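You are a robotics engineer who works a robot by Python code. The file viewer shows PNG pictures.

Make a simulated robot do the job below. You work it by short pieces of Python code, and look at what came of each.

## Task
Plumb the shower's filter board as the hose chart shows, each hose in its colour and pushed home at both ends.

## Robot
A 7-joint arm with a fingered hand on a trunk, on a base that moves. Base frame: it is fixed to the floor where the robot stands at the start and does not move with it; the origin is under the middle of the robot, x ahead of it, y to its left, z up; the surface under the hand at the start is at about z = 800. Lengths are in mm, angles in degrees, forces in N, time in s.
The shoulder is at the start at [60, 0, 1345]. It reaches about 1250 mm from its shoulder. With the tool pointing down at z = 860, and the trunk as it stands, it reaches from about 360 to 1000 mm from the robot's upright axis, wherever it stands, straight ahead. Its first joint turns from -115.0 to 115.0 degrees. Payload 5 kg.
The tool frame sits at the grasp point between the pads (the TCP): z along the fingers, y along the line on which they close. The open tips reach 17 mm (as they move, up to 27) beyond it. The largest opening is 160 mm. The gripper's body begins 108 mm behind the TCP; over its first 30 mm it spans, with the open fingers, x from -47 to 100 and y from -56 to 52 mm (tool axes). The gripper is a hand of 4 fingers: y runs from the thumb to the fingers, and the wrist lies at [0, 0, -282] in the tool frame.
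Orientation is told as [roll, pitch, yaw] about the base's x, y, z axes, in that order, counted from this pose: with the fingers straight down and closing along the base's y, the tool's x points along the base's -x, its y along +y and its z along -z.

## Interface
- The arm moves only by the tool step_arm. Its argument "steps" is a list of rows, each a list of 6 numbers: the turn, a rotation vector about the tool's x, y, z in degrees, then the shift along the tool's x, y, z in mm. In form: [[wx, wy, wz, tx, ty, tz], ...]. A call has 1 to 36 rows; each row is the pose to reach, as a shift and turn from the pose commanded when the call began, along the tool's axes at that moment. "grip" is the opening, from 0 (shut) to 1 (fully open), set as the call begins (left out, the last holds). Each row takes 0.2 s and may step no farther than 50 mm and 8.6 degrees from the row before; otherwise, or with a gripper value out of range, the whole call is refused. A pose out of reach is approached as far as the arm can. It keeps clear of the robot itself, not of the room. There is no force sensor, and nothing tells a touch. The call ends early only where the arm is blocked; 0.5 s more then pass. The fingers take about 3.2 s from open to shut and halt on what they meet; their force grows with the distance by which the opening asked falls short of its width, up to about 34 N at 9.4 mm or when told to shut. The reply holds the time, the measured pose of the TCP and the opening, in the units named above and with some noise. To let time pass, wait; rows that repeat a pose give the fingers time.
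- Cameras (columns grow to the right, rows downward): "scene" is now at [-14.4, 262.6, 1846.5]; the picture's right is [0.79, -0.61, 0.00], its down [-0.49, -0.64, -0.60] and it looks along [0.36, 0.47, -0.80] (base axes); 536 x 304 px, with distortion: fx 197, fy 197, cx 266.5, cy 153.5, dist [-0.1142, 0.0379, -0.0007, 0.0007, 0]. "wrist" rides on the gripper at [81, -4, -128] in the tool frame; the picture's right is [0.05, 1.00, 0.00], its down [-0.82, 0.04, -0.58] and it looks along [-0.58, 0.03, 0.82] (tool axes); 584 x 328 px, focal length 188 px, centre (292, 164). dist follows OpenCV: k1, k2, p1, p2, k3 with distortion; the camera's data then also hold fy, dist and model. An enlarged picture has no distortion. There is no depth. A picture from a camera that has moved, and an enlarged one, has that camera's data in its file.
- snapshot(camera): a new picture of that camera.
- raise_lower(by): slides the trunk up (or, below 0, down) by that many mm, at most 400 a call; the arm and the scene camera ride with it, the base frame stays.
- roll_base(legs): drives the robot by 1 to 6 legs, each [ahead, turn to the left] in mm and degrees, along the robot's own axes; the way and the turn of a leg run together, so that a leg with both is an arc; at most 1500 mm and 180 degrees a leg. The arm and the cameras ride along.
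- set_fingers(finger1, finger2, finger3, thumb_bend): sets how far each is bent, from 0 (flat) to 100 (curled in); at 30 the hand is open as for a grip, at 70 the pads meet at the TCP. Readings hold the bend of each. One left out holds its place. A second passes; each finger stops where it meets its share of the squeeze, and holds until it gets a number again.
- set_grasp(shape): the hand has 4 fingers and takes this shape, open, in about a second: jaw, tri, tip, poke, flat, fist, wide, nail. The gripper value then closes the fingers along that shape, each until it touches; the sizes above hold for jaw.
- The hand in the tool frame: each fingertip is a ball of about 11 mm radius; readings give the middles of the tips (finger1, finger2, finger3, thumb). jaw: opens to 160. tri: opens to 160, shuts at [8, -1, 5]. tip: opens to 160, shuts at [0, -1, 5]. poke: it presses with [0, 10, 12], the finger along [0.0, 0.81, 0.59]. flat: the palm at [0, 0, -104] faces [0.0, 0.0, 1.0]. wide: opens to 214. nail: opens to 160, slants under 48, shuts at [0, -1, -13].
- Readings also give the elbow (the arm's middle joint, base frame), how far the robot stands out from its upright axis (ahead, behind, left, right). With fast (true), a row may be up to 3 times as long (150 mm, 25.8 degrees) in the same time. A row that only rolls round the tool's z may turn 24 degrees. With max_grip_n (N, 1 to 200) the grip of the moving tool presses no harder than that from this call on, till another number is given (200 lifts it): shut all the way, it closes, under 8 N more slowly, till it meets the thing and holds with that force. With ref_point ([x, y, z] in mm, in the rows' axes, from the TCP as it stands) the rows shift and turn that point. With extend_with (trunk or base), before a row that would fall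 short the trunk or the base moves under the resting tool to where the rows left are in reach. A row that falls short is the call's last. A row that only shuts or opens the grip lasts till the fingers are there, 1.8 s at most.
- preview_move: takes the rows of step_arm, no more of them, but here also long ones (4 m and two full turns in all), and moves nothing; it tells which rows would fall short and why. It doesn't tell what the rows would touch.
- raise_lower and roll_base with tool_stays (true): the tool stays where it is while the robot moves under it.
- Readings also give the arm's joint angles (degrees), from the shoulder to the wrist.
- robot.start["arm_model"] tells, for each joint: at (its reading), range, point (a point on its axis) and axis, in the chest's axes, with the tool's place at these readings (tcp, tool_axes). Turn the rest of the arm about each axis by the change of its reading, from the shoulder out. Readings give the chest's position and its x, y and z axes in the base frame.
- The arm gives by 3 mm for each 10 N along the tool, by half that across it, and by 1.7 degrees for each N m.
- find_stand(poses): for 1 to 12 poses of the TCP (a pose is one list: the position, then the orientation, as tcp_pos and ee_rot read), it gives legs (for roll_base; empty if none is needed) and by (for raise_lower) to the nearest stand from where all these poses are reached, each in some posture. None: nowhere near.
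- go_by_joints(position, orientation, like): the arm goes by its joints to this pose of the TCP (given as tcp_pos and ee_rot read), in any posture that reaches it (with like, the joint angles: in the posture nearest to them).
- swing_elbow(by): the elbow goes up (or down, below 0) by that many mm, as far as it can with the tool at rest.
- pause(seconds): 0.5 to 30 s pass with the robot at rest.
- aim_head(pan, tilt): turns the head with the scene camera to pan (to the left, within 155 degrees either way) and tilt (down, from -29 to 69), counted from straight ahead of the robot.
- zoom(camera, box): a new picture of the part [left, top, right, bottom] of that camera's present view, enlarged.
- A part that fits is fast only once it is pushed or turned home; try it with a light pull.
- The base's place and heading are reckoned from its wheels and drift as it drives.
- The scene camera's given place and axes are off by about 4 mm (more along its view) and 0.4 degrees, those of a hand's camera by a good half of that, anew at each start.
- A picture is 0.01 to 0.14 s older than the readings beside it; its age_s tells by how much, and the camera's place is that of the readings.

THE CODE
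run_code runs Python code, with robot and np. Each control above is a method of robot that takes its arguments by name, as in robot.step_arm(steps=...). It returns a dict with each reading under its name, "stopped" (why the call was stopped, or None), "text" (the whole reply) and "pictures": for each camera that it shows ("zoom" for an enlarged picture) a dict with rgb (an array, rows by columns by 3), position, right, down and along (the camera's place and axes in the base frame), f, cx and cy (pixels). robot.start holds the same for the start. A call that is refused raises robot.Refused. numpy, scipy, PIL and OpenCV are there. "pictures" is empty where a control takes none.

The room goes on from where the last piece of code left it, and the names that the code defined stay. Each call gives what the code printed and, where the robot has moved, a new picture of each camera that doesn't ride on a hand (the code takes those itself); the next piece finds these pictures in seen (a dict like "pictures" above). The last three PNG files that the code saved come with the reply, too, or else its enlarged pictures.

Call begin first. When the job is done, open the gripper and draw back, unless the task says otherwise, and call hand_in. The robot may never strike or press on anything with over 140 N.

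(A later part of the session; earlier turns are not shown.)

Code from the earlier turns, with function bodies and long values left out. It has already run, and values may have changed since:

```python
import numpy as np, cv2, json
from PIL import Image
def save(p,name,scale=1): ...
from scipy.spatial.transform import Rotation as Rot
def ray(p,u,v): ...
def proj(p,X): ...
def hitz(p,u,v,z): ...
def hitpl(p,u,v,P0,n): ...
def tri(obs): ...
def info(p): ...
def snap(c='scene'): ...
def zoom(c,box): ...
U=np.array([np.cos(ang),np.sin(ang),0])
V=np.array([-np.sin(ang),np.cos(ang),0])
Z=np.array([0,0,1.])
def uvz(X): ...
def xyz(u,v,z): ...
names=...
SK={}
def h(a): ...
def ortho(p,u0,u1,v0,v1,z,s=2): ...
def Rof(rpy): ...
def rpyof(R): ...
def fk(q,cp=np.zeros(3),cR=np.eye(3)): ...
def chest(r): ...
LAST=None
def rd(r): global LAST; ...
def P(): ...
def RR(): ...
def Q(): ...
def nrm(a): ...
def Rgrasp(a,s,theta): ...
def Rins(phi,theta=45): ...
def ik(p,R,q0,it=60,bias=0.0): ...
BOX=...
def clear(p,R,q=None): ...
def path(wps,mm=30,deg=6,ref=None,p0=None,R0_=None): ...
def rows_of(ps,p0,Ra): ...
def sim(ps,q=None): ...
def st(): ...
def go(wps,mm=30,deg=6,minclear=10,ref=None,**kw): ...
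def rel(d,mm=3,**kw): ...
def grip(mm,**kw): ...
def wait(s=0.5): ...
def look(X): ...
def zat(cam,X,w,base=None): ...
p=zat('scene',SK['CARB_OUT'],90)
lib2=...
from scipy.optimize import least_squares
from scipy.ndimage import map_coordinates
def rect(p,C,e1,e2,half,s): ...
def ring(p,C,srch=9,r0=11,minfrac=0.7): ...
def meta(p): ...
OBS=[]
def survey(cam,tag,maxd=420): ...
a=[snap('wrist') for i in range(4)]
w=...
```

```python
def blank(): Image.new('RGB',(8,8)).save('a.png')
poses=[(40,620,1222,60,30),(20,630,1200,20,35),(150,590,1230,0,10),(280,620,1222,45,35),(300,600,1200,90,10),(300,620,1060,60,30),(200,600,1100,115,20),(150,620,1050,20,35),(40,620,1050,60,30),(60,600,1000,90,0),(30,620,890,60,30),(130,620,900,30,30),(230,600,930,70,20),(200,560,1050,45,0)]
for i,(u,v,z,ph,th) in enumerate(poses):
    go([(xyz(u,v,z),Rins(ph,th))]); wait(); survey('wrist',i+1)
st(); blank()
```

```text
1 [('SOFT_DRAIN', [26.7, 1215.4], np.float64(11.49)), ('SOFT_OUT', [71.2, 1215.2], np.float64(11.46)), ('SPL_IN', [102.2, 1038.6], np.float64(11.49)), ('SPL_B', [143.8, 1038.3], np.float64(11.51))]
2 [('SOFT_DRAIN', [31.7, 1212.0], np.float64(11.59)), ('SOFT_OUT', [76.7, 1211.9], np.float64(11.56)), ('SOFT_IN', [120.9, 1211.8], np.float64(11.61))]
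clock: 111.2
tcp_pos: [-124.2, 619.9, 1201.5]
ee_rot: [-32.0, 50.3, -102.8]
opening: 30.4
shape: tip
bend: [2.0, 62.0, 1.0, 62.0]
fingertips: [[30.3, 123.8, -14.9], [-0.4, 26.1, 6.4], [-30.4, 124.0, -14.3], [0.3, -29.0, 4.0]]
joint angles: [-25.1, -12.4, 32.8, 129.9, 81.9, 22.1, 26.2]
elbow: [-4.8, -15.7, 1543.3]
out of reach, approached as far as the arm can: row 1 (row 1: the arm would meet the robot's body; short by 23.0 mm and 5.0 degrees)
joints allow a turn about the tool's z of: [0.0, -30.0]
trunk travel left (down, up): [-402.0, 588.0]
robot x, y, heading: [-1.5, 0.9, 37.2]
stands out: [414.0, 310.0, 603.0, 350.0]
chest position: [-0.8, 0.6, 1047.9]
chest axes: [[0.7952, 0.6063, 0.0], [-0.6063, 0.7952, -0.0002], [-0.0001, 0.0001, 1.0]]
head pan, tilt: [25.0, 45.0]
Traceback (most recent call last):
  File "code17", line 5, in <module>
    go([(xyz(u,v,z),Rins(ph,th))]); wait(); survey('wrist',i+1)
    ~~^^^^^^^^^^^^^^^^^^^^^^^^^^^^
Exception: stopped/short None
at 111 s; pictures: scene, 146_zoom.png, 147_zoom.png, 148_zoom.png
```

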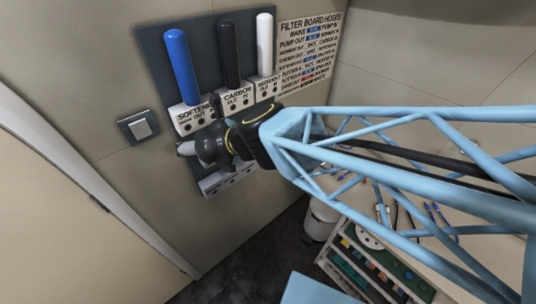

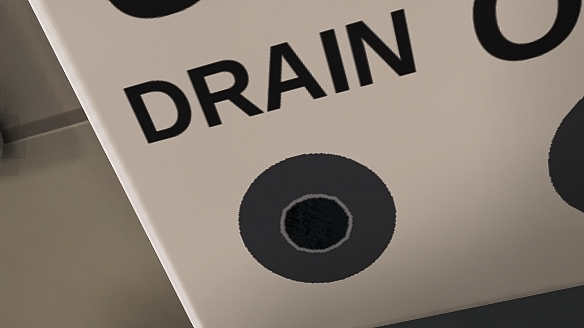

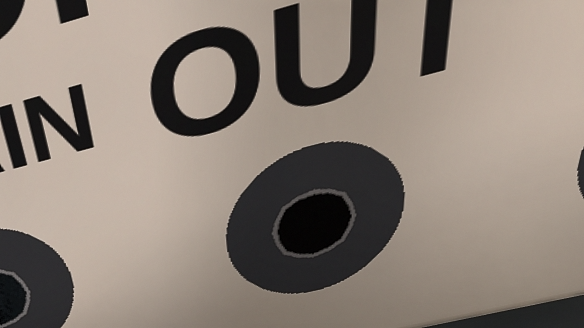

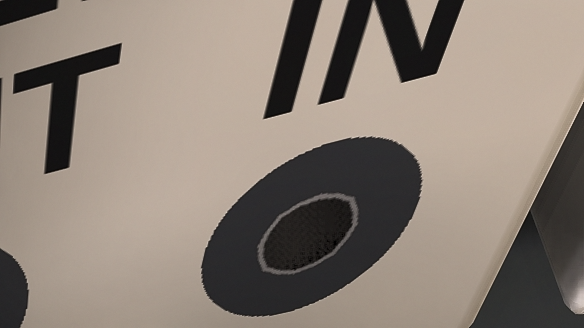

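```python
go([(xyz(60,620,1200),Rins(60,40))]); st()
r=rd(robot.swing_elbow(by=-80)); st()
for i,(u,v,z,ph,th) in enumerate(poses):
    if i<2: continue
    try:
        go([(xyz(u,v,z),Rins(ph,th))])
    except Exception as e: print(e)
    wait(); survey('wrist',i+1)
st(); blank()
```

```text
uvz [  60.4  617.1 1200.5] q [-21.4  -2.1  20.9 130.9  94.   55.5  31.4] elbow [  61.3   51.8 1548.3] open 30.4 stop None t 113.1
uvz [  60.3  618.9 1199.8] q [-21.5  -2.1  20.9 130.8  94.   55.5  31.3] elbow [  61.3   51.8 1548.3] open 30.4 stop None t 113.5
clock: 115.7
tcp_pos: [-24.8, 612.9, 1219.9]
ee_rot: [-50.9, 61.1, -119.5]
opening: 30.4
shape: tip
bend: [2.0, 62.0, 1.0, 62.0]
fingertips: [[30.3, 123.8, -14.9], [-0.4, 26.1, 6.4], [-30.4, 124.0, -14.3], [0.3, -29.0, 4.0]]
joint angles: [-22.8, -12.9, 20.0, 138.3, 113.4, 38.4, -13.0]
elbow: [-1.5, -20.0, 1541.1]
out of reach, approached as far as the arm can: row 8 (row 8: the arm would meet the robot's body; short by 3.0 mm and 2.0 degrees)
joints allow a turn about the tool's z of: [40.0, 0.0]
trunk travel left (down, up): [-402.0, 588.0]
robot x, y, heading: [-1.5, 0.9, 37.2]
stands out: [489.0, 310.0, 535.0, 350.0]
chest position: [0.5, 0.5, 1047.6]
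chest axes: [[0.7952, 0.6063, 0.0], [-0.6063, 0.7952, -0.0001], [0.0, 0.0001, 1.0]]
head pan, tilt: [25.0, 45.0]
stopped/short None
3 [('SOFT_DRAIN', [28.1, 1216.2], np.float64(11.37)), ('SOFT_OUT', [72.2, 1216.1], np.float64(11.33)), ('SOFT_IN', [115.5, 1216.1], np.float64(11.37)), ('CARB_OUT', [187.6, 1216.0], np.float64(11.39)), ('CARB_IN', [239.0, 1215.9], np.float64(11.39))]
4 [('SOFT_OUT', [61.0, 1212.6], np.float64(11.51)), ('SOFT_IN', [105.0, 1212.5], np.float64(11.56)), ('CARB_OUT', [178.2, 1212.3], np.float64(11.58)), ('CARB_IN', [230.5, 1212.1], np.float64(11.6)), ('SED_OUT', [314.4, 1211.8], np.float64(11.63)), ('PUMP_IN', [319.4, 1034.0], np.float64(11.52)), ('PUMP_OUT', [371.9, 1033.7], np.float64(11.58))]
5 [('CARB_IN', [232.1, 1219.3], np.float64(11.36)), ('SED_OUT', [314.2, 1219.1], np.float64(11.38)), ('SED_IN', [365.5, 1218.9], np.float64(11.39)), ('HEAT_OUT', [250.0, 1044.6], np.float64(11.37)), ('PUMP_IN', [318.7, 1044.3], np.float64(11.34)), ('PUMP_OUT', [370.2, 1044.1], np.float64(11.4)), ('MAINS', [302.9, 869.6], np.float64(11.39))]
6 [('SOFT_OUT', [64.0, 1220.8], np.float64(11.33)), ('SOFT_IN', [107.2, 1220.8], np.float64(11.4)), ('CARB_OUT', [179.1, 1220.9], np.float64(11.44)), ('CARB_IN', [230.7, 1220.9], np.float64(11.47)), ('HEAT_IN', [198.1, 1045.2], np.float64(11.38)), ('HEAT_OUT', [249.6, 1045.0], np.float64(11.41)), ('PUMP_IN', [318.6, 1044.7], np.float64(11.41)), ('MAINS', [303.4, 869.9], np.float64(11.36))]
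7 [('CARB_OUT', [182.1, 1223.5], np.float64(11.37)), ('CARB_IN', [233.5, 1223.5], np.float64(11.39)), ('SPL_IN', [97.4, 1048.8], np.float64(11.37)), ('SPL_B', [138.4, 1048.7], np.float64(11.38)), ('HEAT_IN', [199.9, 1048.5], np.float64(11.4)), ('SPRAYER', [124.4, 873.6], np.float64(11.39))]
8 [('SPL_A', [59.8, 1040.7], np.float64(11.56)), ('SPL_IN', [102.6, 1040.5], np.float64(11.57)), ('SPL_B', [144.5, 1040.4], np.float64(11.59)), ('HEAT_IN', [207.3, 1040.2], np.float64(11.62)), ('HEAT_OUT', [260.1, 1040.0], np.float64(11.65)), ('PUMP_IN', [330.7, 1039.8], np.float64(11.63))]
9 [('SPL_A', [59.7, 1045.5], np.float64(11.59)), ('WASTE', [41.3, 868.2], np.float64(11.59)), ('SPRAYER', [130.1, 867.2], np.float64(11.56))]
clock: 133.4
tcp_pos: [-100.1, 611.1, 1043.6]
ee_rot: [-76.8, 22.8, -137.7]
opening: 30.4
shape: tip
bend: [2.0, 62.0, 1.0, 62.0]
fingertips: [[30.3, 123.8, -14.9], [-0.4, 26.1, 6.4], [-30.4, 124.0, -14.3], [0.3, -29.0, 4.0]]
joint angles: [-27.8, 14.8, 23.5, 146.6, 136.5, 59.3, -14.1]
elbow: [101.3, 195.0, 1520.4]
out of reach, approached as far as the arm can: row 2 (row 2: joint 4 at its end (1 is at the shoulder); short by 7.0 mm and 5.0 degrees)
joints allow a turn about the tool's z of: [230.0, 0.0]
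trunk travel left (down, up): [-402.0, 588.0]
robot x, y, heading: [-1.5, 0.9, 37.2]
stands out: [391.0, 310.0, 576.0, 350.0]
chest position: [0.5, 0.8, 1047.2]
chest axes: [[0.7952, 0.6063, -0.0002], [-0.6063, 0.7952, -0.0003], [-0.0001, 0.0004, 1.0]]
head pan, tilt: [25.0, 45.0]
stopped/short None
10 [('SPL_A', [61.0, 1046.0], np.float64(11.51)), ('SPL_IN', [103.6, 1045.9], np.float64(11.53)), ('WASTE', [43.3, 869.8], np.float64(11.5)), ('SPRAYER', [131.5, 869.2], np.float64(11.49))]
11 [('WASTE', [40.8, 873.8], np.float64(11.62))]
12 [('WASTE', [40.9, 872.3], np.float64(11.55)), ('SPRAYER', [129.3, 872.0], np.float64(11.52)), ('SHOWER', [221.1, 871.6], np.float64(11.59))]
13 [('SOFT_OUT', [66.8, 1226.1], np.float64(11.34)), ('SPL_IN', [97.7, 1050.8], np.float64(11.41)), ('SPL_B', [138.8, 1050.9], np.float64(11.43)), ('HEAT_IN', [200.5, 1050.9], np.float64(11.44)), ('SHOWER', [216.0, 875.3], np.float64(11.49)), ('MAINS', [305.9, 875.1], np.float64(11.46))]
clock: 141.2
tcp_pos: [78.9, 618.7, 978.4]
ee_rot: [-84.3, 30.0, -153.0]
opening: 30.4
shape: tip
bend: [2.0, 62.0, 1.0, 62.0]
fingertips: [[30.3, 123.8, -14.9], [-0.4, 26.1, 6.4], [-30.4, 124.0, -14.3], [0.3, -29.0, 4.0]]
joint angles: [-6.8, 31.8, 23.5, 146.7, 130.9, 73.4, -35.3]
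elbow: [248.6, 257.6, 1450.6]
out of reach, approached as far as the arm can: row 3 (row 3: joint 4 at its end (1 is at the shoulder); short by 11.0 mm and 3.0 degrees)
joints allow a turn about the tool's z of: [180.0, -130.0]
trunk travel left (down, up): [-402.0, 588.0]
robot x, y, heading: [-1.5, 0.9, 37.2]
stands out: [535.0, 310.0, 474.0, 350.0]
chest position: [0.3, -0.1, 1047.0]
chest axes: [[0.7953, 0.6063, -0.0003], [-0.6063, 0.7953, -0.0002], [0.0001, 0.0003, 1.0]]
head pan, tilt: [25.0, 45.0]
stopped/short None
14 [('SOFT_DRAIN', [27.2, 1223.6], np.float64(11.35)), ('SOFT_OUT', [71.0, 1223.7], np.float64(11.3)), ('SOFT_IN', [114.1, 1223.7], np.float64(11.36)), ('SPL_IN', [102.0, 1049.3], np.float64(11.33)), ('SPL_B', [142.9, 1049.3], np.float64(11.34)), ('HEAT_IN', [204.1, 1049.2], np.float64(11.35)), ('HEAT_OUT', [255.5, 1049.2], np.float64(11.37)), ('SHOWER', [219.5, 875.2], np.float64(11.36)), ('MAINS', [308.7, 874.9], np.float64(11.34))]
uvz [218.9 584.  978.5] q [ -6.8  32.   23.5 146.6 130.9  73.5 -35.3] elbow [ 302.3  192.3 1449. ] open 30.4 stop None t 141.7
at 142 s; pictures: scene, a.png
```

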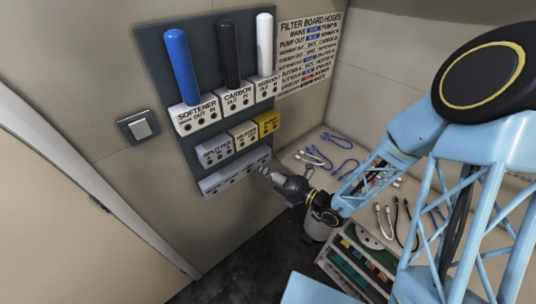

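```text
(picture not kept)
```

```python
def corr(p,c):
    q=dict(p); B=np.stack([p['right'],p['down'],p['along']],1)
    q['position']=np.array(p['position'])+B@c[:3]; B2=B@Rot.from_rotvec(np.radians(c[3:6])).as_matrix()
    q['right'],q['down'],q['along']=B2.T; return q
row={n:(0 if i<7 else 1 if i<14 else 2) for i,n in enumerate(names)}
def sockets(x):
    a=np.radians(x[0]); Uu=np.array([np.cos(a),np.sin(a),0]); Vv=np.array([-np.sin(a),np.cos(a),0])
    return {n:Uu*x[5+i]+Vv*x[1]+Z*x[2+row[n]] for i,n in enumerate(names)}
ob=[o for o in OBS if o['cam']=='wrist']; tags=sorted({o['tag'] for o in ob})
def res(x,sp,sr,show=False):
    S=sockets(x); c=x[23:29]; dv=x[29:].reshape(-1,6); out=[]
    for o in ob:
        p=corr(corr(o['p'],c),dv[tags.index(o['tag'])]); out.append((proj(p,S[o['n']])[0]-o['px'])/0.7)
    return np.r_[np.ravel(out),(dv/[sp,sp,sp,sr,sr,sr]).ravel(),c/[3,3,3,.4,.4,.4]]
x0=np.r_[13.3,709,1220,1046,872,[uvz(SK[n])[0] for n in names],np.zeros(6+6*len(tags))]
f=least_squares(res,x0,args=(0.5,0.12),loss='soft_l1'); x=f.x
np.set_printoptions(precision=2)
print(x[:23]); print('cam',x[23:29]); print(x[29:].reshape(-1,6)); print('rms px',0.7*np.sqrt(np.mean(f.fun[:2*len(ob)]**2)))
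cov=np.linalg.inv(f.jac.T@f.jac); print('sd',np.sqrt(np.diag(cov))[[0,1,2,5,23,24,25,26,27,28]])
# camera in tool frame per view
for o in ob[::12]: print(o['R'].T@(o['p']['position']-o['tcp']),o['R'].T@o['p']['along']*100)
blank()
```

```text
[  13.34  698.87 1220.25 1050.22  880.07   32.56   75.47  117.55  187.6
  237.65  317.72  367.69   64.5   105.54  145.56  205.46  255.68  322.64
  372.75   47.18  132.39  220.48  307.7 ]
cam [-1.92  1.92 -3.45 -0.24  0.08 -0.06]
[[-0.13  0.85 -0.08 -0.14  0.    0.01]
 [ 0.2   0.1   0.13 -0.03  0.02 -0.  ]
 [-0.11  0.04  0.05 -0.01 -0.03  0.01]
 [ 0.8   0.3  -0.25 -0.03  0.08  0.1 ]
 [-0.41 -0.52  0.17  0.08 -0.01 -0.01]
 [ 0.07 -0.27 -0.27  0.08  0.04 -0.05]
 [-0.41  0.48 -0.49 -0.08 -0.01  0.04]
 [-0.52  0.06 -0.24  0.    0.03  0.02]
 [-0.41 -0.47 -0.22  0.07 -0.12 -0.11]
 [ 0.68 -0.12  0.82 -0.    0.02 -0.1 ]
 [-0.07  0.23  0.73 -0.08 -0.09  0.  ]
 [ 0.2  -0.6  -0.22  0.13  0.04  0.01]
 [ 0.38 -0.13 -0.33  0.03  0.08 -0.02]
 [ 0.43 -0.17  0.37  0.02 -0.07  0.02]
 [-0.45  0.44  0.29 -0.08 -0.02  0.03]]
rms px 0.09461691651126006
sd [0.09 1.56 0.55 1.2  0.54 1.39 0.93 0.1  0.05 0.05]
[  82.24   -3.26 -129.25] [-57.66   3.06  81.65]
[  79.77   -2.72 -129.79] [-57.51   2.92  81.75]
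[  79.53   -4.18 -128.25] [-57.85   2.89  81.51]
[  81.5    -3.91 -127.89] [-57.51   2.96  81.75]
[  79.91   -2.26 -128.6 ] [-57.55   3.21  81.71]
[  80.46   -4.22 -130.26] [-57.62   2.9   81.68]
[  81.9    -3.13 -128.59] [-57.51   3.08  81.76]
at 142 s; pictures: a.png
```

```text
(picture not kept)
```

```python
ang=np.radians(x[0]); U=np.array([np.cos(ang),np.sin(ang),0]); V=np.array([-np.sin(ang),np.cos(ang),0])
SK=sockets(x); VF=x[1]; CAL=dict(wrist=x[23:29].copy(),scene=np.zeros(6))
BOX.update(wall=(-2000,900,757,900,0,2500),board=(-5,410,699,900,845,1500),switch=(-150,-30,740,900,1180,1290),back=(840,1000,-2000,900,0,2500))
def snap(c='scene'):
    p=corr(robot.snapshot(camera=c)['pictures'][c],CAL[c]); p['cam']=c; return p
def zoom(c,box):
    p=corr(robot.zoom(camera=c,box=[float(b) for b in box])['pictures']['zoom'],CAL[c]); p['cam']=c; return p
go([(xyz(400,560,1050),Rins(60,45))]); st()
rd(robot.raise_lower(by=120,tool_stays=True)); st()
go([(xyz(580,380,1000),Rgrasp(V,Z,60))]); st()
for i,(pan,tilt) in enumerate([(25,45),(55,30),(5,55)]):
    rd(robot.aim_head(pan=pan,tilt=tilt)); wait(); survey('scene',100+i,1500)
ob=[o for o in OBS if o['cam']=='scene']; tags=sorted({o['tag'] for o in ob})
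def res2(x):
    c=x[:6]; dv=x[6:].reshape(-1,6)
    out=[(proj(corr(corr(o['p'],c),dv[tags.index(o['tag'])]),SK[o['n']])[0]-o['px'])/0.3 for o in ob]
    return np.r_[np.ravel(out),(dv/[.7,.7,.7,.07,.07,.07]).ravel(),c/[4,4,6,.5,.5,.5]]
f=least_squares(res2,np.zeros(6+6*len(tags)),loss='soft_l1'); print(f.x.reshape(-1,6),0.3*np.sqrt(np.mean(f.fun[:2*len(ob)]**2)))
CAL['scene']=f.x[:6].copy()
save(snap('wrist'),'a.png',2)
```

```text
uvz [ 398.51  558.23 1049.  ] q [  2.5  29.2  14.6 109.6  65.8  74.   22.5] elbow [ 308.69  139.87 1460.5 ] open 30.4 stop None t 143.6
uvz [ 399.26  560.93 1048.3 ] q [  2.1  40.   14.1 110.9  67.2  68.5  11.3] elbow [ 376.79  167.91 1523.2 ] open 30.4 stop None t 146.0
uvz [ 581.54  377.84 1000.6 ] q [  5.3  26.8   3.9 117.4  50.4  34.6 -20.2] elbow [ 304.85  112.82 1594.  ] open 30.4 stop None t 148.7
100 [('SOFT_DRAIN', [36.8, 1227.3], np.float64(10.9)), ('SOFT_OUT', [79.4, 1227.4], np.float64(10.87)), ('SOFT_IN', [121.3, 1227.4], np.float64(10.93)), ('CARB_OUT', [191.0, 1227.7], np.float64(10.92)), ('CARB_IN', [240.7, 1228.1], np.float64(10.89)), ('SED_OUT', [320.6, 1228.0], np.float64(10.91)), ('SED_IN', [370.6, 1228.2], np.float64(10.91)), ('SPL_A', [69.3, 1059.0], np.float64(10.89)), ('SPL_IN', [110.3, 1058.9], np.float64(10.89)), ('SPL_B', [150.1, 1059.2], np.float64(10.89)), ('HEAT_IN', [209.5, 1059.4], np.float64(10.86)), ('HEAT_OUT', [259.7, 1059.1], np.float64(10.87)), ('PUMP_IN', [326.5, 1059.1], np.float64(10.86)), ('PUMP_OUT', [376.5, 1059.2], np.float64(10.91)), ('WASTE', [53.5, 890.7], np.float64(10.96)), ('SPRAYER', [137.8, 891.1], np.float64(10.91)), ('SHOWER', [225.2, 890.9], np.float64(10.93)), ('MAINS', [312.2, 890.7], np.float64(10.9))]
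101 [('SOFT_DRAIN', [34.1, 1230.3], np.float64(10.86)), ('SOFT_OUT', [76.7, 1230.3], np.float64(10.81)), ('SOFT_IN', [118.6, 1230.3], np.float64(10.87)), ('CARB_OUT', [188.3, 1230.1], np.float64(10.87)), ('CARB_IN', [238.0, 1230.1], np.float64(10.88)), ('SED_OUT', [317.8, 1230.1], np.float64(10.86)), ('SED_IN', [367.6, 1230.1], np.float64(10.86)), ('SPL_A', [66.2, 1062.8], np.float64(10.85)), ('SPL_IN', [106.8, 1063.0], np.float64(10.83)), ('SPL_B', [146.6, 1062.8], np.float64(10.84)), ('HEAT_IN', [206.0, 1062.8], np.float64(10.77)), ('HEAT_OUT', [255.9, 1062.5], np.float64(10.78)), ('PUMP_IN', [322.3, 1062.4], np.float64(10.77)), ('PUMP_OUT', [372.3, 1062.4], np.float64(10.88))]
102 [('SOFT_DRAIN', [37.8, 1224.2], np.float64(10.96)), ('SOFT_OUT', [80.5, 1224.3], np.float64(10.92)), ('SOFT_IN', [122.6, 1224.5], np.float64(10.95)), ('CARB_OUT', [192.5, 1224.8], np.float64(10.95)), ('CARB_IN', [242.6, 1225.0], np.float64(10.97)), ('SED_OUT', [322.3, 1225.3], np.float64(10.97)), ('SED_IN', [372.5, 1225.6], np.float64(10.94)), ('SPL_A', [70.9, 1054.7], np.float64(10.96)), ('SPL_IN', [111.9, 1054.9], np.float64(10.98)), ('SPL_B', [151.8, 1055.1], np.float64(10.96)), ('HEAT_IN', [211.5, 1055.3], np.float64(10.91)), ('HEAT_OUT', [261.6, 1055.4], np.float64(10.96)), ('PUMP_IN', [328.6, 1055.5], np.float64(10.9)), ('PUMP_OUT', [378.5, 1055.8], np.float64(10.97)), ('WASTE', [55.0, 885.1], np.float64(11.02)), ('SPRAYER', [139.9, 885.5], np.float64(10.96)), ('SHOWER', [227.7, 885.7], np.float64(11.02)), ('MAINS', [315.0, 885.6], np.float64(10.96))]
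[[ 1.62  3.1  -0.49 -0.33 -0.29 -0.  ]
 [ 0.14  0.06 -0.03  0.   -0.01 -0.02]
 [-0.45  0.19 -0.23 -0.01 -0.    0.02]
 [ 0.31 -0.18  0.26  0.    0.   -0.  ]] 0.1110006321626744
at 154 s; pictures: scene, a.png
```

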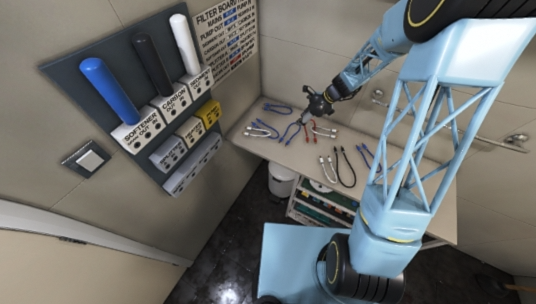

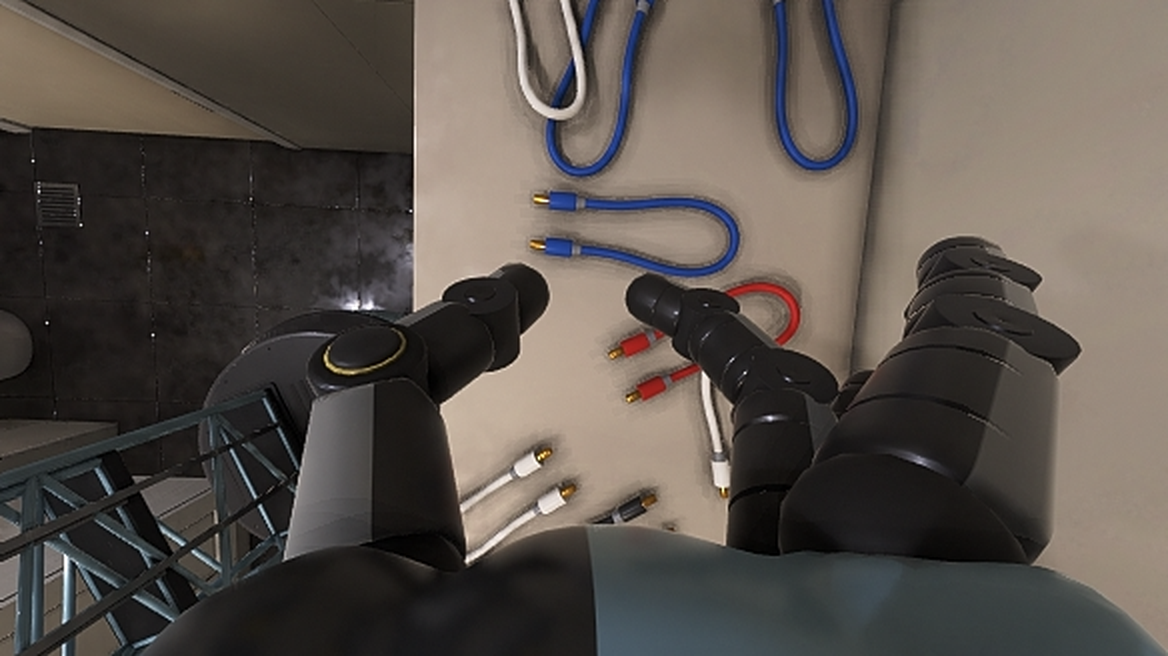

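```python
a0=nrm(0.9*U+0.45*V)
go([(xyz(600,140,900),Rgrasp(a0,Z,50))]); wait(); st()
wa=snap('wrist'); save(wa,'a.png',2)
pa=zat('wrist',xyz(655,172,808),98,wa); save(pa,'b.png',2)
go([(xyz(620,230,880),Rgrasp(nrm(U-0.3*V),Z,70))]); wait(); st()
wb=snap('wrist'); pb=zat('wrist',xyz(655,172,808),98,wb); save(pb,'c.png',2)
```

```text
uvz [599.26 140.87 899.2 ] q [ 11.9  31.7  -7.3 143.1 152.4  36.5 -81. ] elbow [ 349.89   83.03 1567.3 ] open 30.4 stop None t 157.4
uvz [618.94 231.27 879.8 ] q [-19.5  35.8 -20.4 124.  165.   -7.9 -30.5] elbow [ 301.38  237.79 1547.8 ] open 30.4 stop None t 160.0
at 160 s; pictures: scene, a.png, b.png, c.png
```

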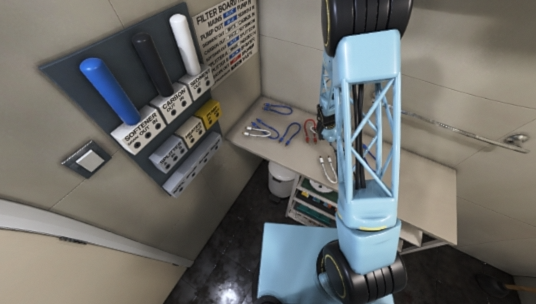

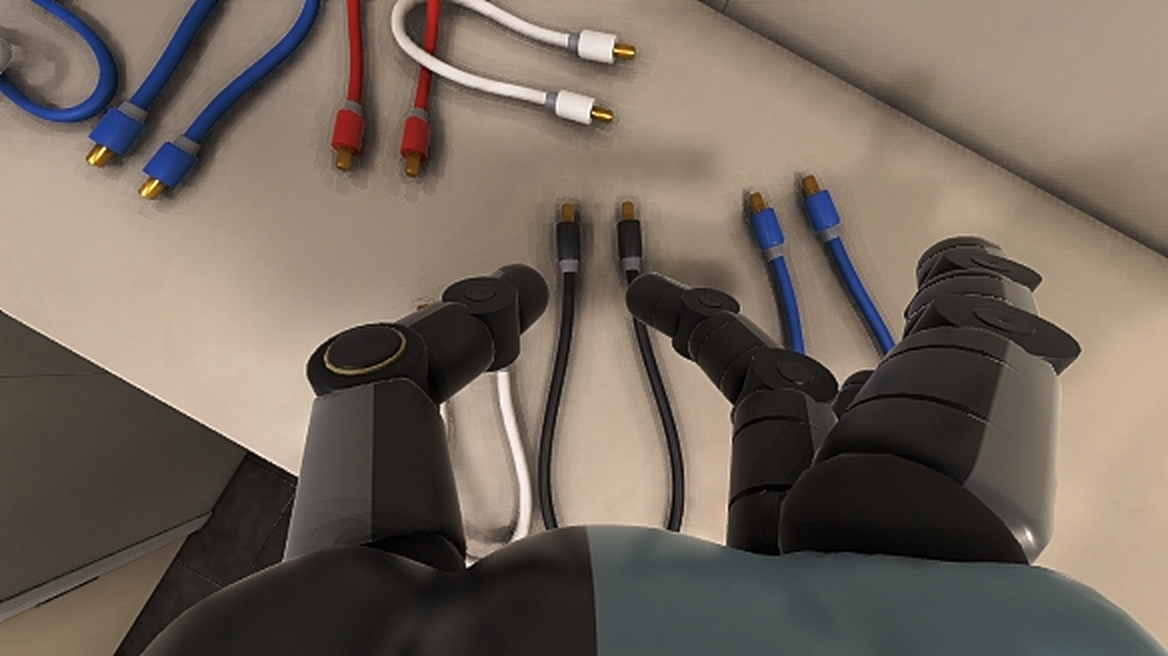

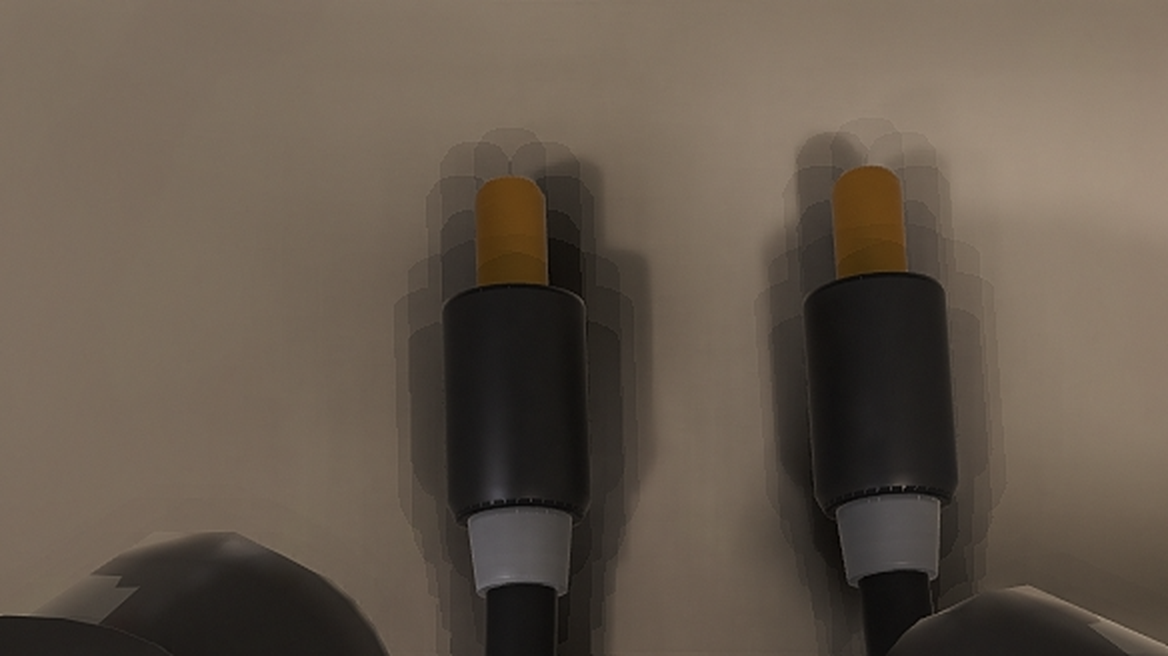

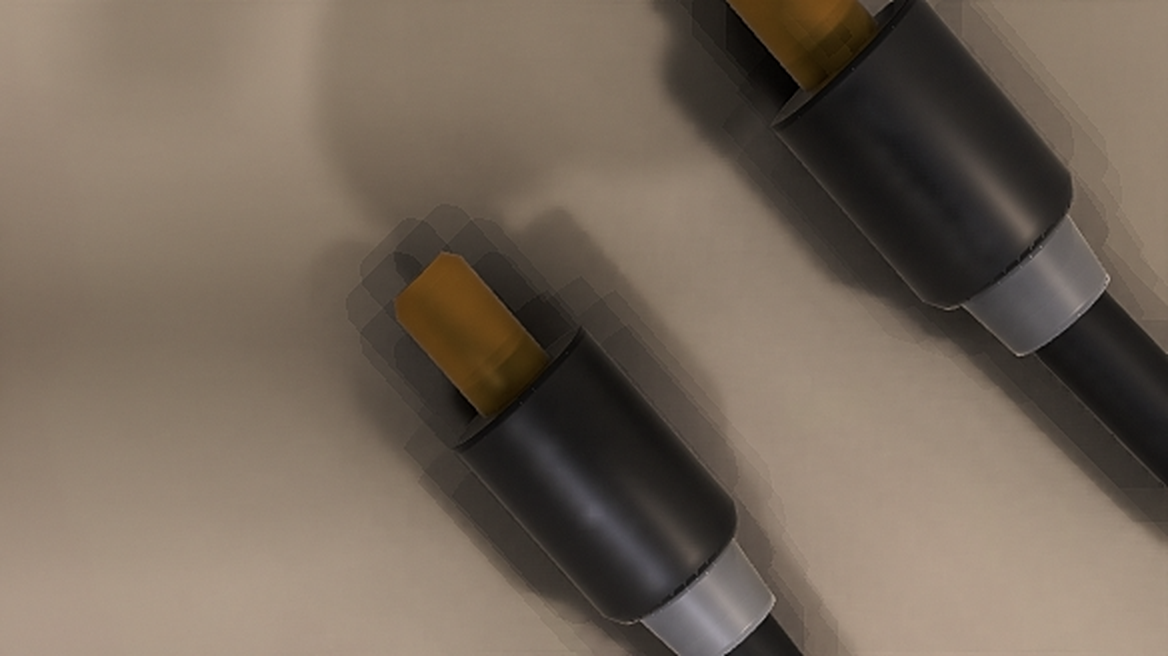

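```python
lib3='''
DIM=np.array([8.0,26.,4.0,15.,1.2,8.,6.1,5.2,1.5])  # rb Lb rs Ls chamfer Lc rc1 rc2 backchamfer
def profile(D):
    rb,Lb,rs,Ls,c,Lc,r1,r2,cb=D
    return [(Ls,rs-c),(Ls-c,rs),(0,rs),(0,rb),(-Lb+cb,rb),(-Lb,rb-cb),(-Lb,r1),(-Lb-Lc,r2)]
def frame(a,C,F):
    e1=nrm((C-F)-a*((C-F)@a)); return e1,np.cross(a,e1)
def samples(F,a,C,D):
    pr=profile(D); e1,e2=frame(a,C,F); d=(C-F)@e1; Ps=[];Ts=[];Ks=[]
    for k,(i,j,n) in enumerate([(1,2,10),(3,4,18),(6,7,5)]):
        (s0,r0),(s1,r1)=pr[i],pr[j]
        for sg in(1,-1):
            f=(np.arange(n)+.5)/n; s=s0+(s1-s0)*f; r=r0+(r1-r0)*f
            ca=r/d; sa=sg*np.sqrt(1-ca**2)
            X=F+s[:,None]*a+(r*ca)[:,None]*e1+(r*sa)[:,None]*e2
            Ps.append(X); Ts.append(np.tile(nrm(X[-1]-X[0]),(n,1))); Ks+= [k]*n
    for k,(i,n) in enumerate([(0,20),(3,36),(6,24),(7,20)]):
        s,r=pr[i]; t=(np.arange(n)+.5)/n*2*np.pi
        Ps.append(F+s*a+r*(np.cos(t)[:,None]*e1+np.sin(t)[:,None]*e2)); Ts.append(-np.sin(t)[:,None]*e1+np.cos(t)[:,None]*e2); Ks+=[3+k]*n
    return np.vstack(Ps),np.vstack(Ts),np.array(Ks)
def visible(X,F,a,C,D,sph=()):
    d=C-X; d/=np.linalg.norm(d,axis=1)[:,None]; t=np.arange(0.6,60,0.6)
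    Y=X[:,None]+t[None,:,None]*d[:,None]-F; s=Y@a; r=np.sqrt(np.maximum((Y**2).sum(2)-s**2,0))
    rb,Lb,rs,Ls,c,Lc,r1,r2,cb=D; e=0.15
    ins=((s>-e)&(s<Ls-e)&(r<np.minimum(rs,rs-c+Ls-s)-e))|((s<-e)&(s>-Lb+e)&(r<np.minimum(rb,rb-cb+s+Lb)-e))|((s<=-Lb+e)&(s>-Lb-Lc+e)&(r<r2-e))|((s<=-Lb-Lc+e)&(s>-Lb-Lc-15)&(r<3.8))
    v=~ins.any(1)
    for c0,rr in sph:
        w=c0-X; tt=np.maximum((w*d).sum(1),0); v&=np.linalg.norm(w-tt[:,None]*d,axis=1)>rr
    return v
def tips(r=None):
    r=LAST if r is None else r; R=Rof(r['ee_rot']); p=np.array(r['tcp_pos']); T=np.array(r['fingertips']); out=[]
    for t,dv in((T[1],[0,.77,-.64]),(T[3],[0,-.57,-.82])):
        for l in(0,8,16,26): out.append((p+R@(t+l*np.array(dv)),11.5))
    return out
def gimg(p):
    if 'G' not in p: p['G']=cv2.GaussianBlur(np.sqrt(np.asarray(p['rgb']).astype(np.float32)+4),(0,0),0.8)
    return p['G']
def prof(p,px,nn,offs):
    G=gimg(p); q=(px[:,None]+offs[None,:,None]*nn[:,None]).astype(np.float32); tn=np.stack([-nn[:,1],nn[:,0]],1)[:,None].astype(np.float32)
    return sum(cv2.remap(G,q[...,0]+k*tn[...,0],q[...,1]+k*tn[...,1],cv2.INTER_LINEAR,borderMode=cv2.BORDER_REPLICATE) for k in(-1.5,0,1.5))/3
def edges(p,F,a,D,w,sph=()):
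    C=np.array(p['position']); X,T,K=samples(F,a,C,D); v=visible(X,F,a,C,D,sph); px=proj(p,X); tp=proj(p,X+0.3*T)-px; L=np.linalg.norm(tp,axis=1)
    H,W=p['rgb'].shape[:2]; v&=(px[:,0]>2)&(px[:,0]<W-3)&(px[:,1]>2)&(px[:,1]<H-3)&(L>0.35*np.median(L))
    nn=np.stack([-tp[:,1],tp[:,0]],1)/np.maximum(L,1e-9)[:,None]
    offs=np.arange(-w-1,w+1.01,0.5); pf=prof(p,px,nn,offs); g=np.linalg.norm(pf[:,2:]-pf[:,:-2],axis=2); o=offs[1:-1]
    return v,px,nn,g,o,K
def fitplug(ps,F,a,sph=(),ws=(10,6,4,2.5,2),sF=None,sa=15.,D=None,freeD=False,coarse=0,cang=12,zprior=None):
    D=DIM.copy() if D is None else D.copy(); F0=np.array(F,float); a0=nrm(a); b1,b2=frame(a0,np.array(ps[0]['position']),F0)
    def un(x): return F0+x[:3],nrm(a0+np.radians(x[3])*b1+np.radians(x[4])*b2),(D+x[5:] if freeD else D)
    x=np.zeros(5+(len(D) if freeD else 0)); sF=8. if sF is None else sF
    if coarse:
        p=ps[0]; G=gimg(p); gx=cv2.Sobel(G,-1,1,0)/8; gy=cv2.Sobel(G,-1,0,1)/8; best=(-1,); C=np.array(p['position'])
        dist=(F0-C)@p['along']; mmpp=dist/p['f']; stp=2; n=int(coarse/mmpp/stp); sh=np.arange(-n,n+1)*stp; H,W=G.shape[:2]
        for da in np.arange(-cang,cang+.1,3):
            a1=nrm(a0+np.radians(da)*b2); F1=F0+13*(a1-a0); v,px,nn,g,o,K=edges(p,F1,a1,D,1,sph); sc=np.zeros((len(sh),len(sh)))
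            for q,m,k in zip(px[v],nn[v],K[v]):
                ii=np.clip(np.round(q[1]+sh).astype(int),0,H-1); jj=np.clip(np.round(q[0]+sh).astype(int),0,W-1)
                sc+=np.minimum(np.linalg.norm(gx[np.ix_(ii,jj)]*m[0]+gy[np.ix_(ii,jj)]*m[1],axis=2),1.0)*(1.5 if k in(0,3,2) else 1)
            sc=cv2.GaussianBlur(sc,(0,0),0.8)/v.sum(); i,j=np.unravel_index(sc.argmax(),sc.shape)
            if sc[i,j]>best[0]: best=(sc[i,j],da,F1+(sh[j]*p['right']+sh[i]*p['down'])*mmpp)
        x[:3]=best[2]-F0; x[4]=best[1]
    for w in ws:
        Fc,ac,Dc=un(x); M=[]
        for p in ps:
            sc=np.clip(p['f']/np.linalg.norm(Fc-p['position'])/5,0.4,1); ww=max(w*sc,1.5)
            v,px,nn,g,o,K=edges(p,Fc,ac,Dc,ww,sph); k=np.clip((g*np.exp(-0.5*(o/ww)**2)).argmax(1),1,len(o)-2); i=np.arange(len(k))
            g0,g1,g2=g[i,k-1],g[i,k],g[i,k+1]; den=g0-2*g1+g2; v&=(g1>=g0)&(g1>=g2)&(g1>0.15)
            off=o[k]+0.5*np.clip(0.5*(g0-g2)/np.where(den<-1e-6,den,-1),-.5,.5)
            M.append((v,px+off[:,None]*nn,nn,np.clip(g1/0.8,0,1)*np.where(K>=5,0.6,1)))
        def rs(x):
            F1,a1,D1=un(x); out=[]
            for p,(v,e,nn,wt) in zip(ps,M):
                X=samples(F1,a1,np.array(p['position']),D1)[0]; out.append((((proj(p,X)-e)*nn).sum(1)*wt)[v]/0.6)
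            out+= [x[:3]/sF,x[3:5]/sa,x[5:]/1.5]
            if zprior is not None: out.append([(F1[2]-zprior)/0.05,a1[2]/0.002])
            return np.concatenate(out)
        f=least_squares(rs,x,loss='cauchy',f_scale=max(1,w/2.5)); x=f.x
    F1,a1,D1=un(x); n=sum(m[0].sum() for m in M)
    return dict(F=F1,a=a1,D=D1,tip=F1+a1*D1[3],n=int(n),inl=int((np.abs(f.fun[:n])<1.5).sum()),sd=np.sqrt(np.diag(np.linalg.inv(f.jac.T@f.jac)))[:5])
def overlay(p,fits,sph=(),s=2,extra=()):
    im=cv2.resize(np.asarray(p['rgb']).astype(np.uint8),None,fx=s,fy=s,interpolation=cv2.INTER_CUBIC)
    for f in fits:
        C=np.array(p['position']); X,T,K=samples(f['F'],f['a'],C,f['D']); v=visible(X,f['F'],f['a'],C,f['D'],sph)
        for q in proj(p,X[v]): cv2.circle(im,tuple(np.round((q+.5)*s-.5).astype(int)),1,(0,255,0),-1)
    for X in extra: cv2.circle(im,tuple(np.round((proj(p,X)[0]+.5)*s-.5).astype(int)),2,(255,0,255),-1)
    return im
def show(ims,name='a.png',cols=2):
    ims=[np.asarray(i['rgb'] if isinstance(i,dict) else i).astype(np.uint8) for i in ims]; H=max(i.shape[0] for i in ims); W=max(i.shape[1] for i in ims)
    cols=min(cols,len(ims)); rows=(len(ims)+cols-1)//cols; o=np.zeros((H*rows,W*cols,3),np.uint8)
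    for k,i in enumerate(ims): o[k//cols*H:k//cols*H+i.shape[0],k%cols*W:k%cols*W+i.shape[1]]=i
    Image.fromarray(o).save(name)
'''
exec(lib3)
F,e=tri([(pa,*h((514,303))),(pb,*h((517,388)))]); B,e2=tri([(pa,*h((520,514))),(pb,*h((687,580)))]); print(uvz(F),e,uvz(B),e2,np.linalg.norm(F-B))
f=fitplug([pa,pb],F,F-B,freeD=True); print(f, uvz(f['F']))
show([overlay(pa,[f])[:,300:900],overlay(pb,[f])[:,300:900]])
```

```text
[651.73 179.79 812.53] [0.591014856340933, 0.5910148563407837] [630.99 167.58 814.31] [0.7411970212990765, 0.7411970212989529] 24.132351508331954
{'F': array([592.44, 324.5 , 807.38]), 'a': array([ 0.72,  0.7 , -0.03]), 'D': array([ 7.73, 22.36,  4.04, 14.19, -2.19,  8.27,  6.09,  5.03,  1.46]), 'tip': array([602.64, 334.36, 807.  ]), 'n': 141, 'inl': 134, 'sd': array([0.05, 0.06, 0.16, 0.55, 0.11])} [651.32 179.09 807.38]
at 160 s; pictures: a.png
```

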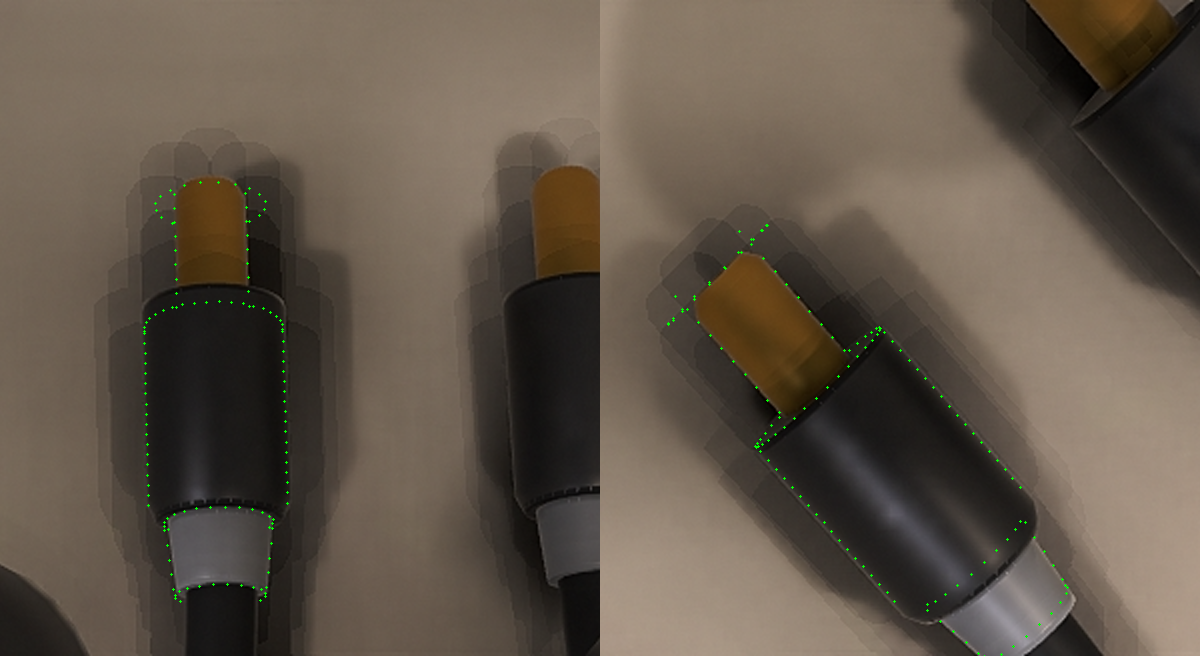

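```python
DIM=np.array([8.0,24.,4.0,14.,1.2,8.,6.0,5.0,1.5])
for p,pts in [(pa,[(514,303),(520,514)]),(pa,[(874,293),(888,505)]),(pb,[(517,388),(687,580)])]:
    F=hitz(p,*h(pts[0]),808); B=hitz(p,*h(pts[1]),808)
    f=fitplug([p],F,F-B,freeD=True,zprior=808,ws=(4,3,2,2)); print(f['D'],uvz(f['F']),uvz(f['a']),f['n'],f['inl'])
    f2=fitplug([p],F,F-B,ws=(4,3,2,2)); print('  ',uvz(f2['F']),uvz(f2['a']),f2['inl'],f2['sd'])
im,g=rect(pb,f['F']-5*f['a'],f['a'],np.cross(f['a'],Z),30,10)
for k in range(0,600,50): im[300-3:300+3,k]=(255,0,0)
show([im,overlay(pb,[f])[:,300:900]])
```

```text
[ 7.81 24.09  3.93 13.7   0.71  8.11  5.85  5.    1.51] [653.09 180.04 808.  ] [0.86 0.51 0.  ] 94 90
   [654.24 180.69 804.51] [0.86 0.51 0.02] 73 [0.24 0.24 0.83 0.51 0.12]
[ 7.82 24.08  3.67 14.13  1.09  8.2   5.87  5.    1.5 ] [674.27 145.52 808.  ] [ 0.85  0.53 -0.  ] 98 92
   [674.4  145.67 807.48] [0.84 0.54 0.02] 81 [0.26 0.1  0.62 0.51 0.13]
[ 7.71 24.45  4.03 13.85  3.6   7.72  5.86  4.94  1.5 ] [651.46 179.3  808.  ] [0.86 0.51 0.  ] 104 104
   [651.36 179.26 807.87] [ 0.86  0.51 -0.02] 76 [0.04 0.08 0.41 0.41 0.1 ]
at 160 s; pictures: a.png
```

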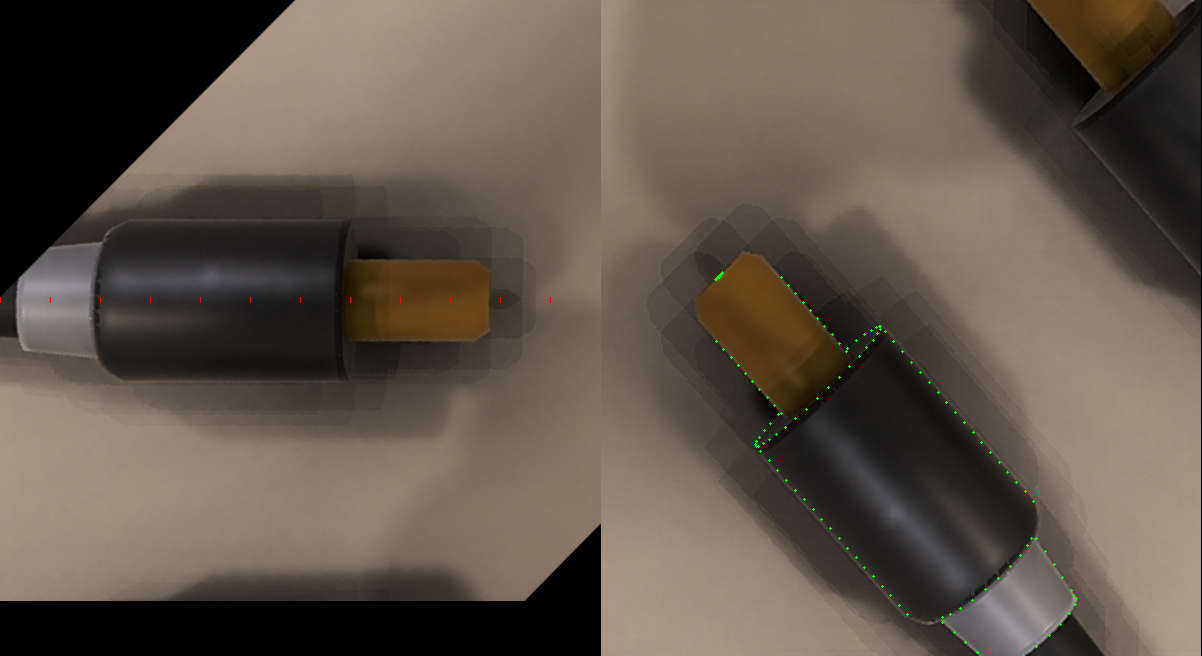

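```python
DIM=np.array([7.9,24.2,3.97,13.9,1.2,8.,5.9,5.0,1.5])
ob=[o for o in OBS if o['cam']=='wrist']; tags=sorted({o['tag'] for o in ob}); dv=x[29:].reshape(-1,6)
A=[];Bm=[];A2=[]
for t in tags:
    o=[o for o in ob if o['tag']==t][0]; p=corr(o['p'],CAL['wrist']); p2=corr(p,dv[tags.index(t)])
    A.append(o['R'].T@(p['position']-o['tcp'])); A2.append(o['R'].T@(p2['position']-o['tcp'])); Bm.append(o['R'].T@np.stack([p['right'],p['down'],p['along']],1))
CT=np.mean(A,0); CR=Rot.from_matrix(np.array(Bm)).mean(); print(CT,np.std(A,0),np.std(A2,0),np.degrees((CR.inv()*Rot.from_matrix(np.array(Bm))).as_rotvec()).std(0)); CR=CR.as_matrix(); print(CR.round(4).tolist())
def toolof(p):
    R=Rot.from_matrix(np.stack([p['right'],p['down'],p['along']],1)@CR.T).as_matrix(); return p['position']-R@CT,R
# repeatability test: small known steps
wait(); res_=[]
for i in range(8):
    rd(robot.step_arm(steps=[[0,0,0,0,0,-4]])); wait(); w=snap('wrist'); t,R=toolof(w)
    res_.append(np.r_[RR().T@P(),RR().T@t,RR().T@fk(Q(),*chest(LAST))[0]] if 0 else np.r_[P(),t,fk(Q(),*chest(LAST))[0]])
res_=np.array(res_); res_=res_+np.arange(8)[:,None]*4*np.tile(RR()[:,2],3); print(res_-res_.mean(0)); print(res_.mean(0),res_.std(0)); blank()
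```

```text
[  81.32   -5.68 -132.79] [0.97 0.72 0.69] [0.7  0.64 0.76] [0.11 0.12 0.09]
[[0.0527, -0.8131, -0.5798], [0.9986, 0.0426, 0.0311], [-0.0006, -0.5806, 0.8142]]
[[-0.17  1.29  0.92 -0.56  1.06  0.13  0.21  1.16  0.78]
 [-0.02 -0.38 -0.24  0.4  -0.38 -0.48  0.46  0.13  0.44]
 [ 0.33  0.04  0.3   0.07  0.82  0.73  0.36  1.25  0.76]
 [ 0.99  1.07  0.13  0.83  0.57 -0.46  0.4   0.08 -0.45]
 [-0.06 -1.1  -0.93  0.86 -1.07 -1.   -0.6  -1.05 -0.96]
 [-0.71 -0.27 -1.1  -1.34 -0.44  1.32  0.   -0.17 -0.03]
 [ 0.15 -0.14  0.84  0.59 -1.07 -0.51 -0.41 -0.93 -0.58]
 [-0.5  -0.51  0.08 -0.86  0.51  0.27 -0.43 -0.48  0.05]]
[548.47 367.91 883.78 549.65 368.33 883.63 550.02 368.35 884.82] [0.49 0.75 0.69 0.77 0.79 0.71 0.4  0.8  0.6 ]
at 169 s; pictures: scene, a.png
```

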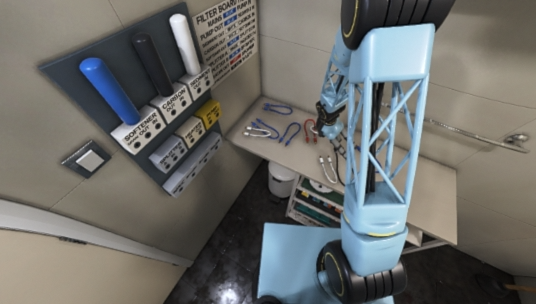

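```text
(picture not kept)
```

```python
lib4='''
PT=np.array([0,-1.2,5.])
def setcam(p):
    B=RR()@CR; p['position']=P()+RR()@CT; p['right'],p['down'],p['along']=B.T; return p
def _raw(c,box=None):
    p=robot.snapshot(camera=c)['pictures'][c] if box is None else robot.zoom(camera=c,box=[float(b) for b in box])['pictures']['zoom']
    p=corr(p,CAL[c]); p['cam']=c; return p
def snap(c='scene'):
    if c=='scene': return _raw(c)
    if not LAST.get('fused'):
        wait(); p=_raw(c); t,R=toolof(p); LAST['tcp_pos']=(P()+t)/2; LAST['ee_rot']=rpyof(Rot.from_matrix(np.array([R,RR()])).mean().as_matrix()); LAST['fused']=True
    else: p=_raw(c)
    return setcam(p)
def zoom(c,box):
    p=_raw(c,box); return setcam(p) if c=='wrist' else p
def pickpose(F,a,theta=48,roll=3,back=16.5,zc=811.5,side=0):
    a=nrm([a[0],a[1],0]); y0=np.cross(a,Z); r=np.radians(roll); R=Rgrasp(a,Z*np.cos(r)-y0*np.sin(r),theta)
    c=np.array([F[0],F[1],zc])-back*a+side*y0
    return c-R@PT,R
def seeplug(F,a,z=808,coarse=8,cang=12):
    w=snap('wrist'); p=zat('wrist',F-8*nrm(a),98,w); sph=tips()
    f=fitplug([p],F,a,sph,ws=(5,4,2.5,2),coarse=coarse,cang=cang,zprior=z); return f,p,w,sph
'''
exec(lib4)
F=xyz(674,145.5,808); a=xyz(.85,.525,0)
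pg,Rg=pickpose(F,a)
grip(23)
go([(pg+Z*70,Rg),(pg+Z*28,Rg)],minclear=3); st()
f,p,w,sph=seeplug(F,a); print(uvz(f['F']),uvz(f['a']),f['n'],f['inl'],LAST['fingertips'])
pg,Rg=pickpose(f['F'],f['a']); T=np.array(LAST['fingertips'])
im=overlay(w,[],extra=[pg+Rg@t for t in T]+[P()+RR()@t for t in T])
show([im,overlay(p,[f],sph)],cols=1)
```

```text
uvz [659.51 132.34 844.5 ] q [-19.5  55.6 -45.9 134.4 138.2  60.4 -53.2] elbow [ 388.07  296.99 1426.3 ] open 22.9 stop None t 172.9
[673.11 145.33 808.01] [ 0.85  0.53 -0.  ] 75 65 [[29.9, 125.4, -15.1], [0.3, 22.2, 6.1], [-30.6, 125.2, -14.6], [-0.4, -23.4, 3.7]]
at 173 s; pictures: scene, a.png
```

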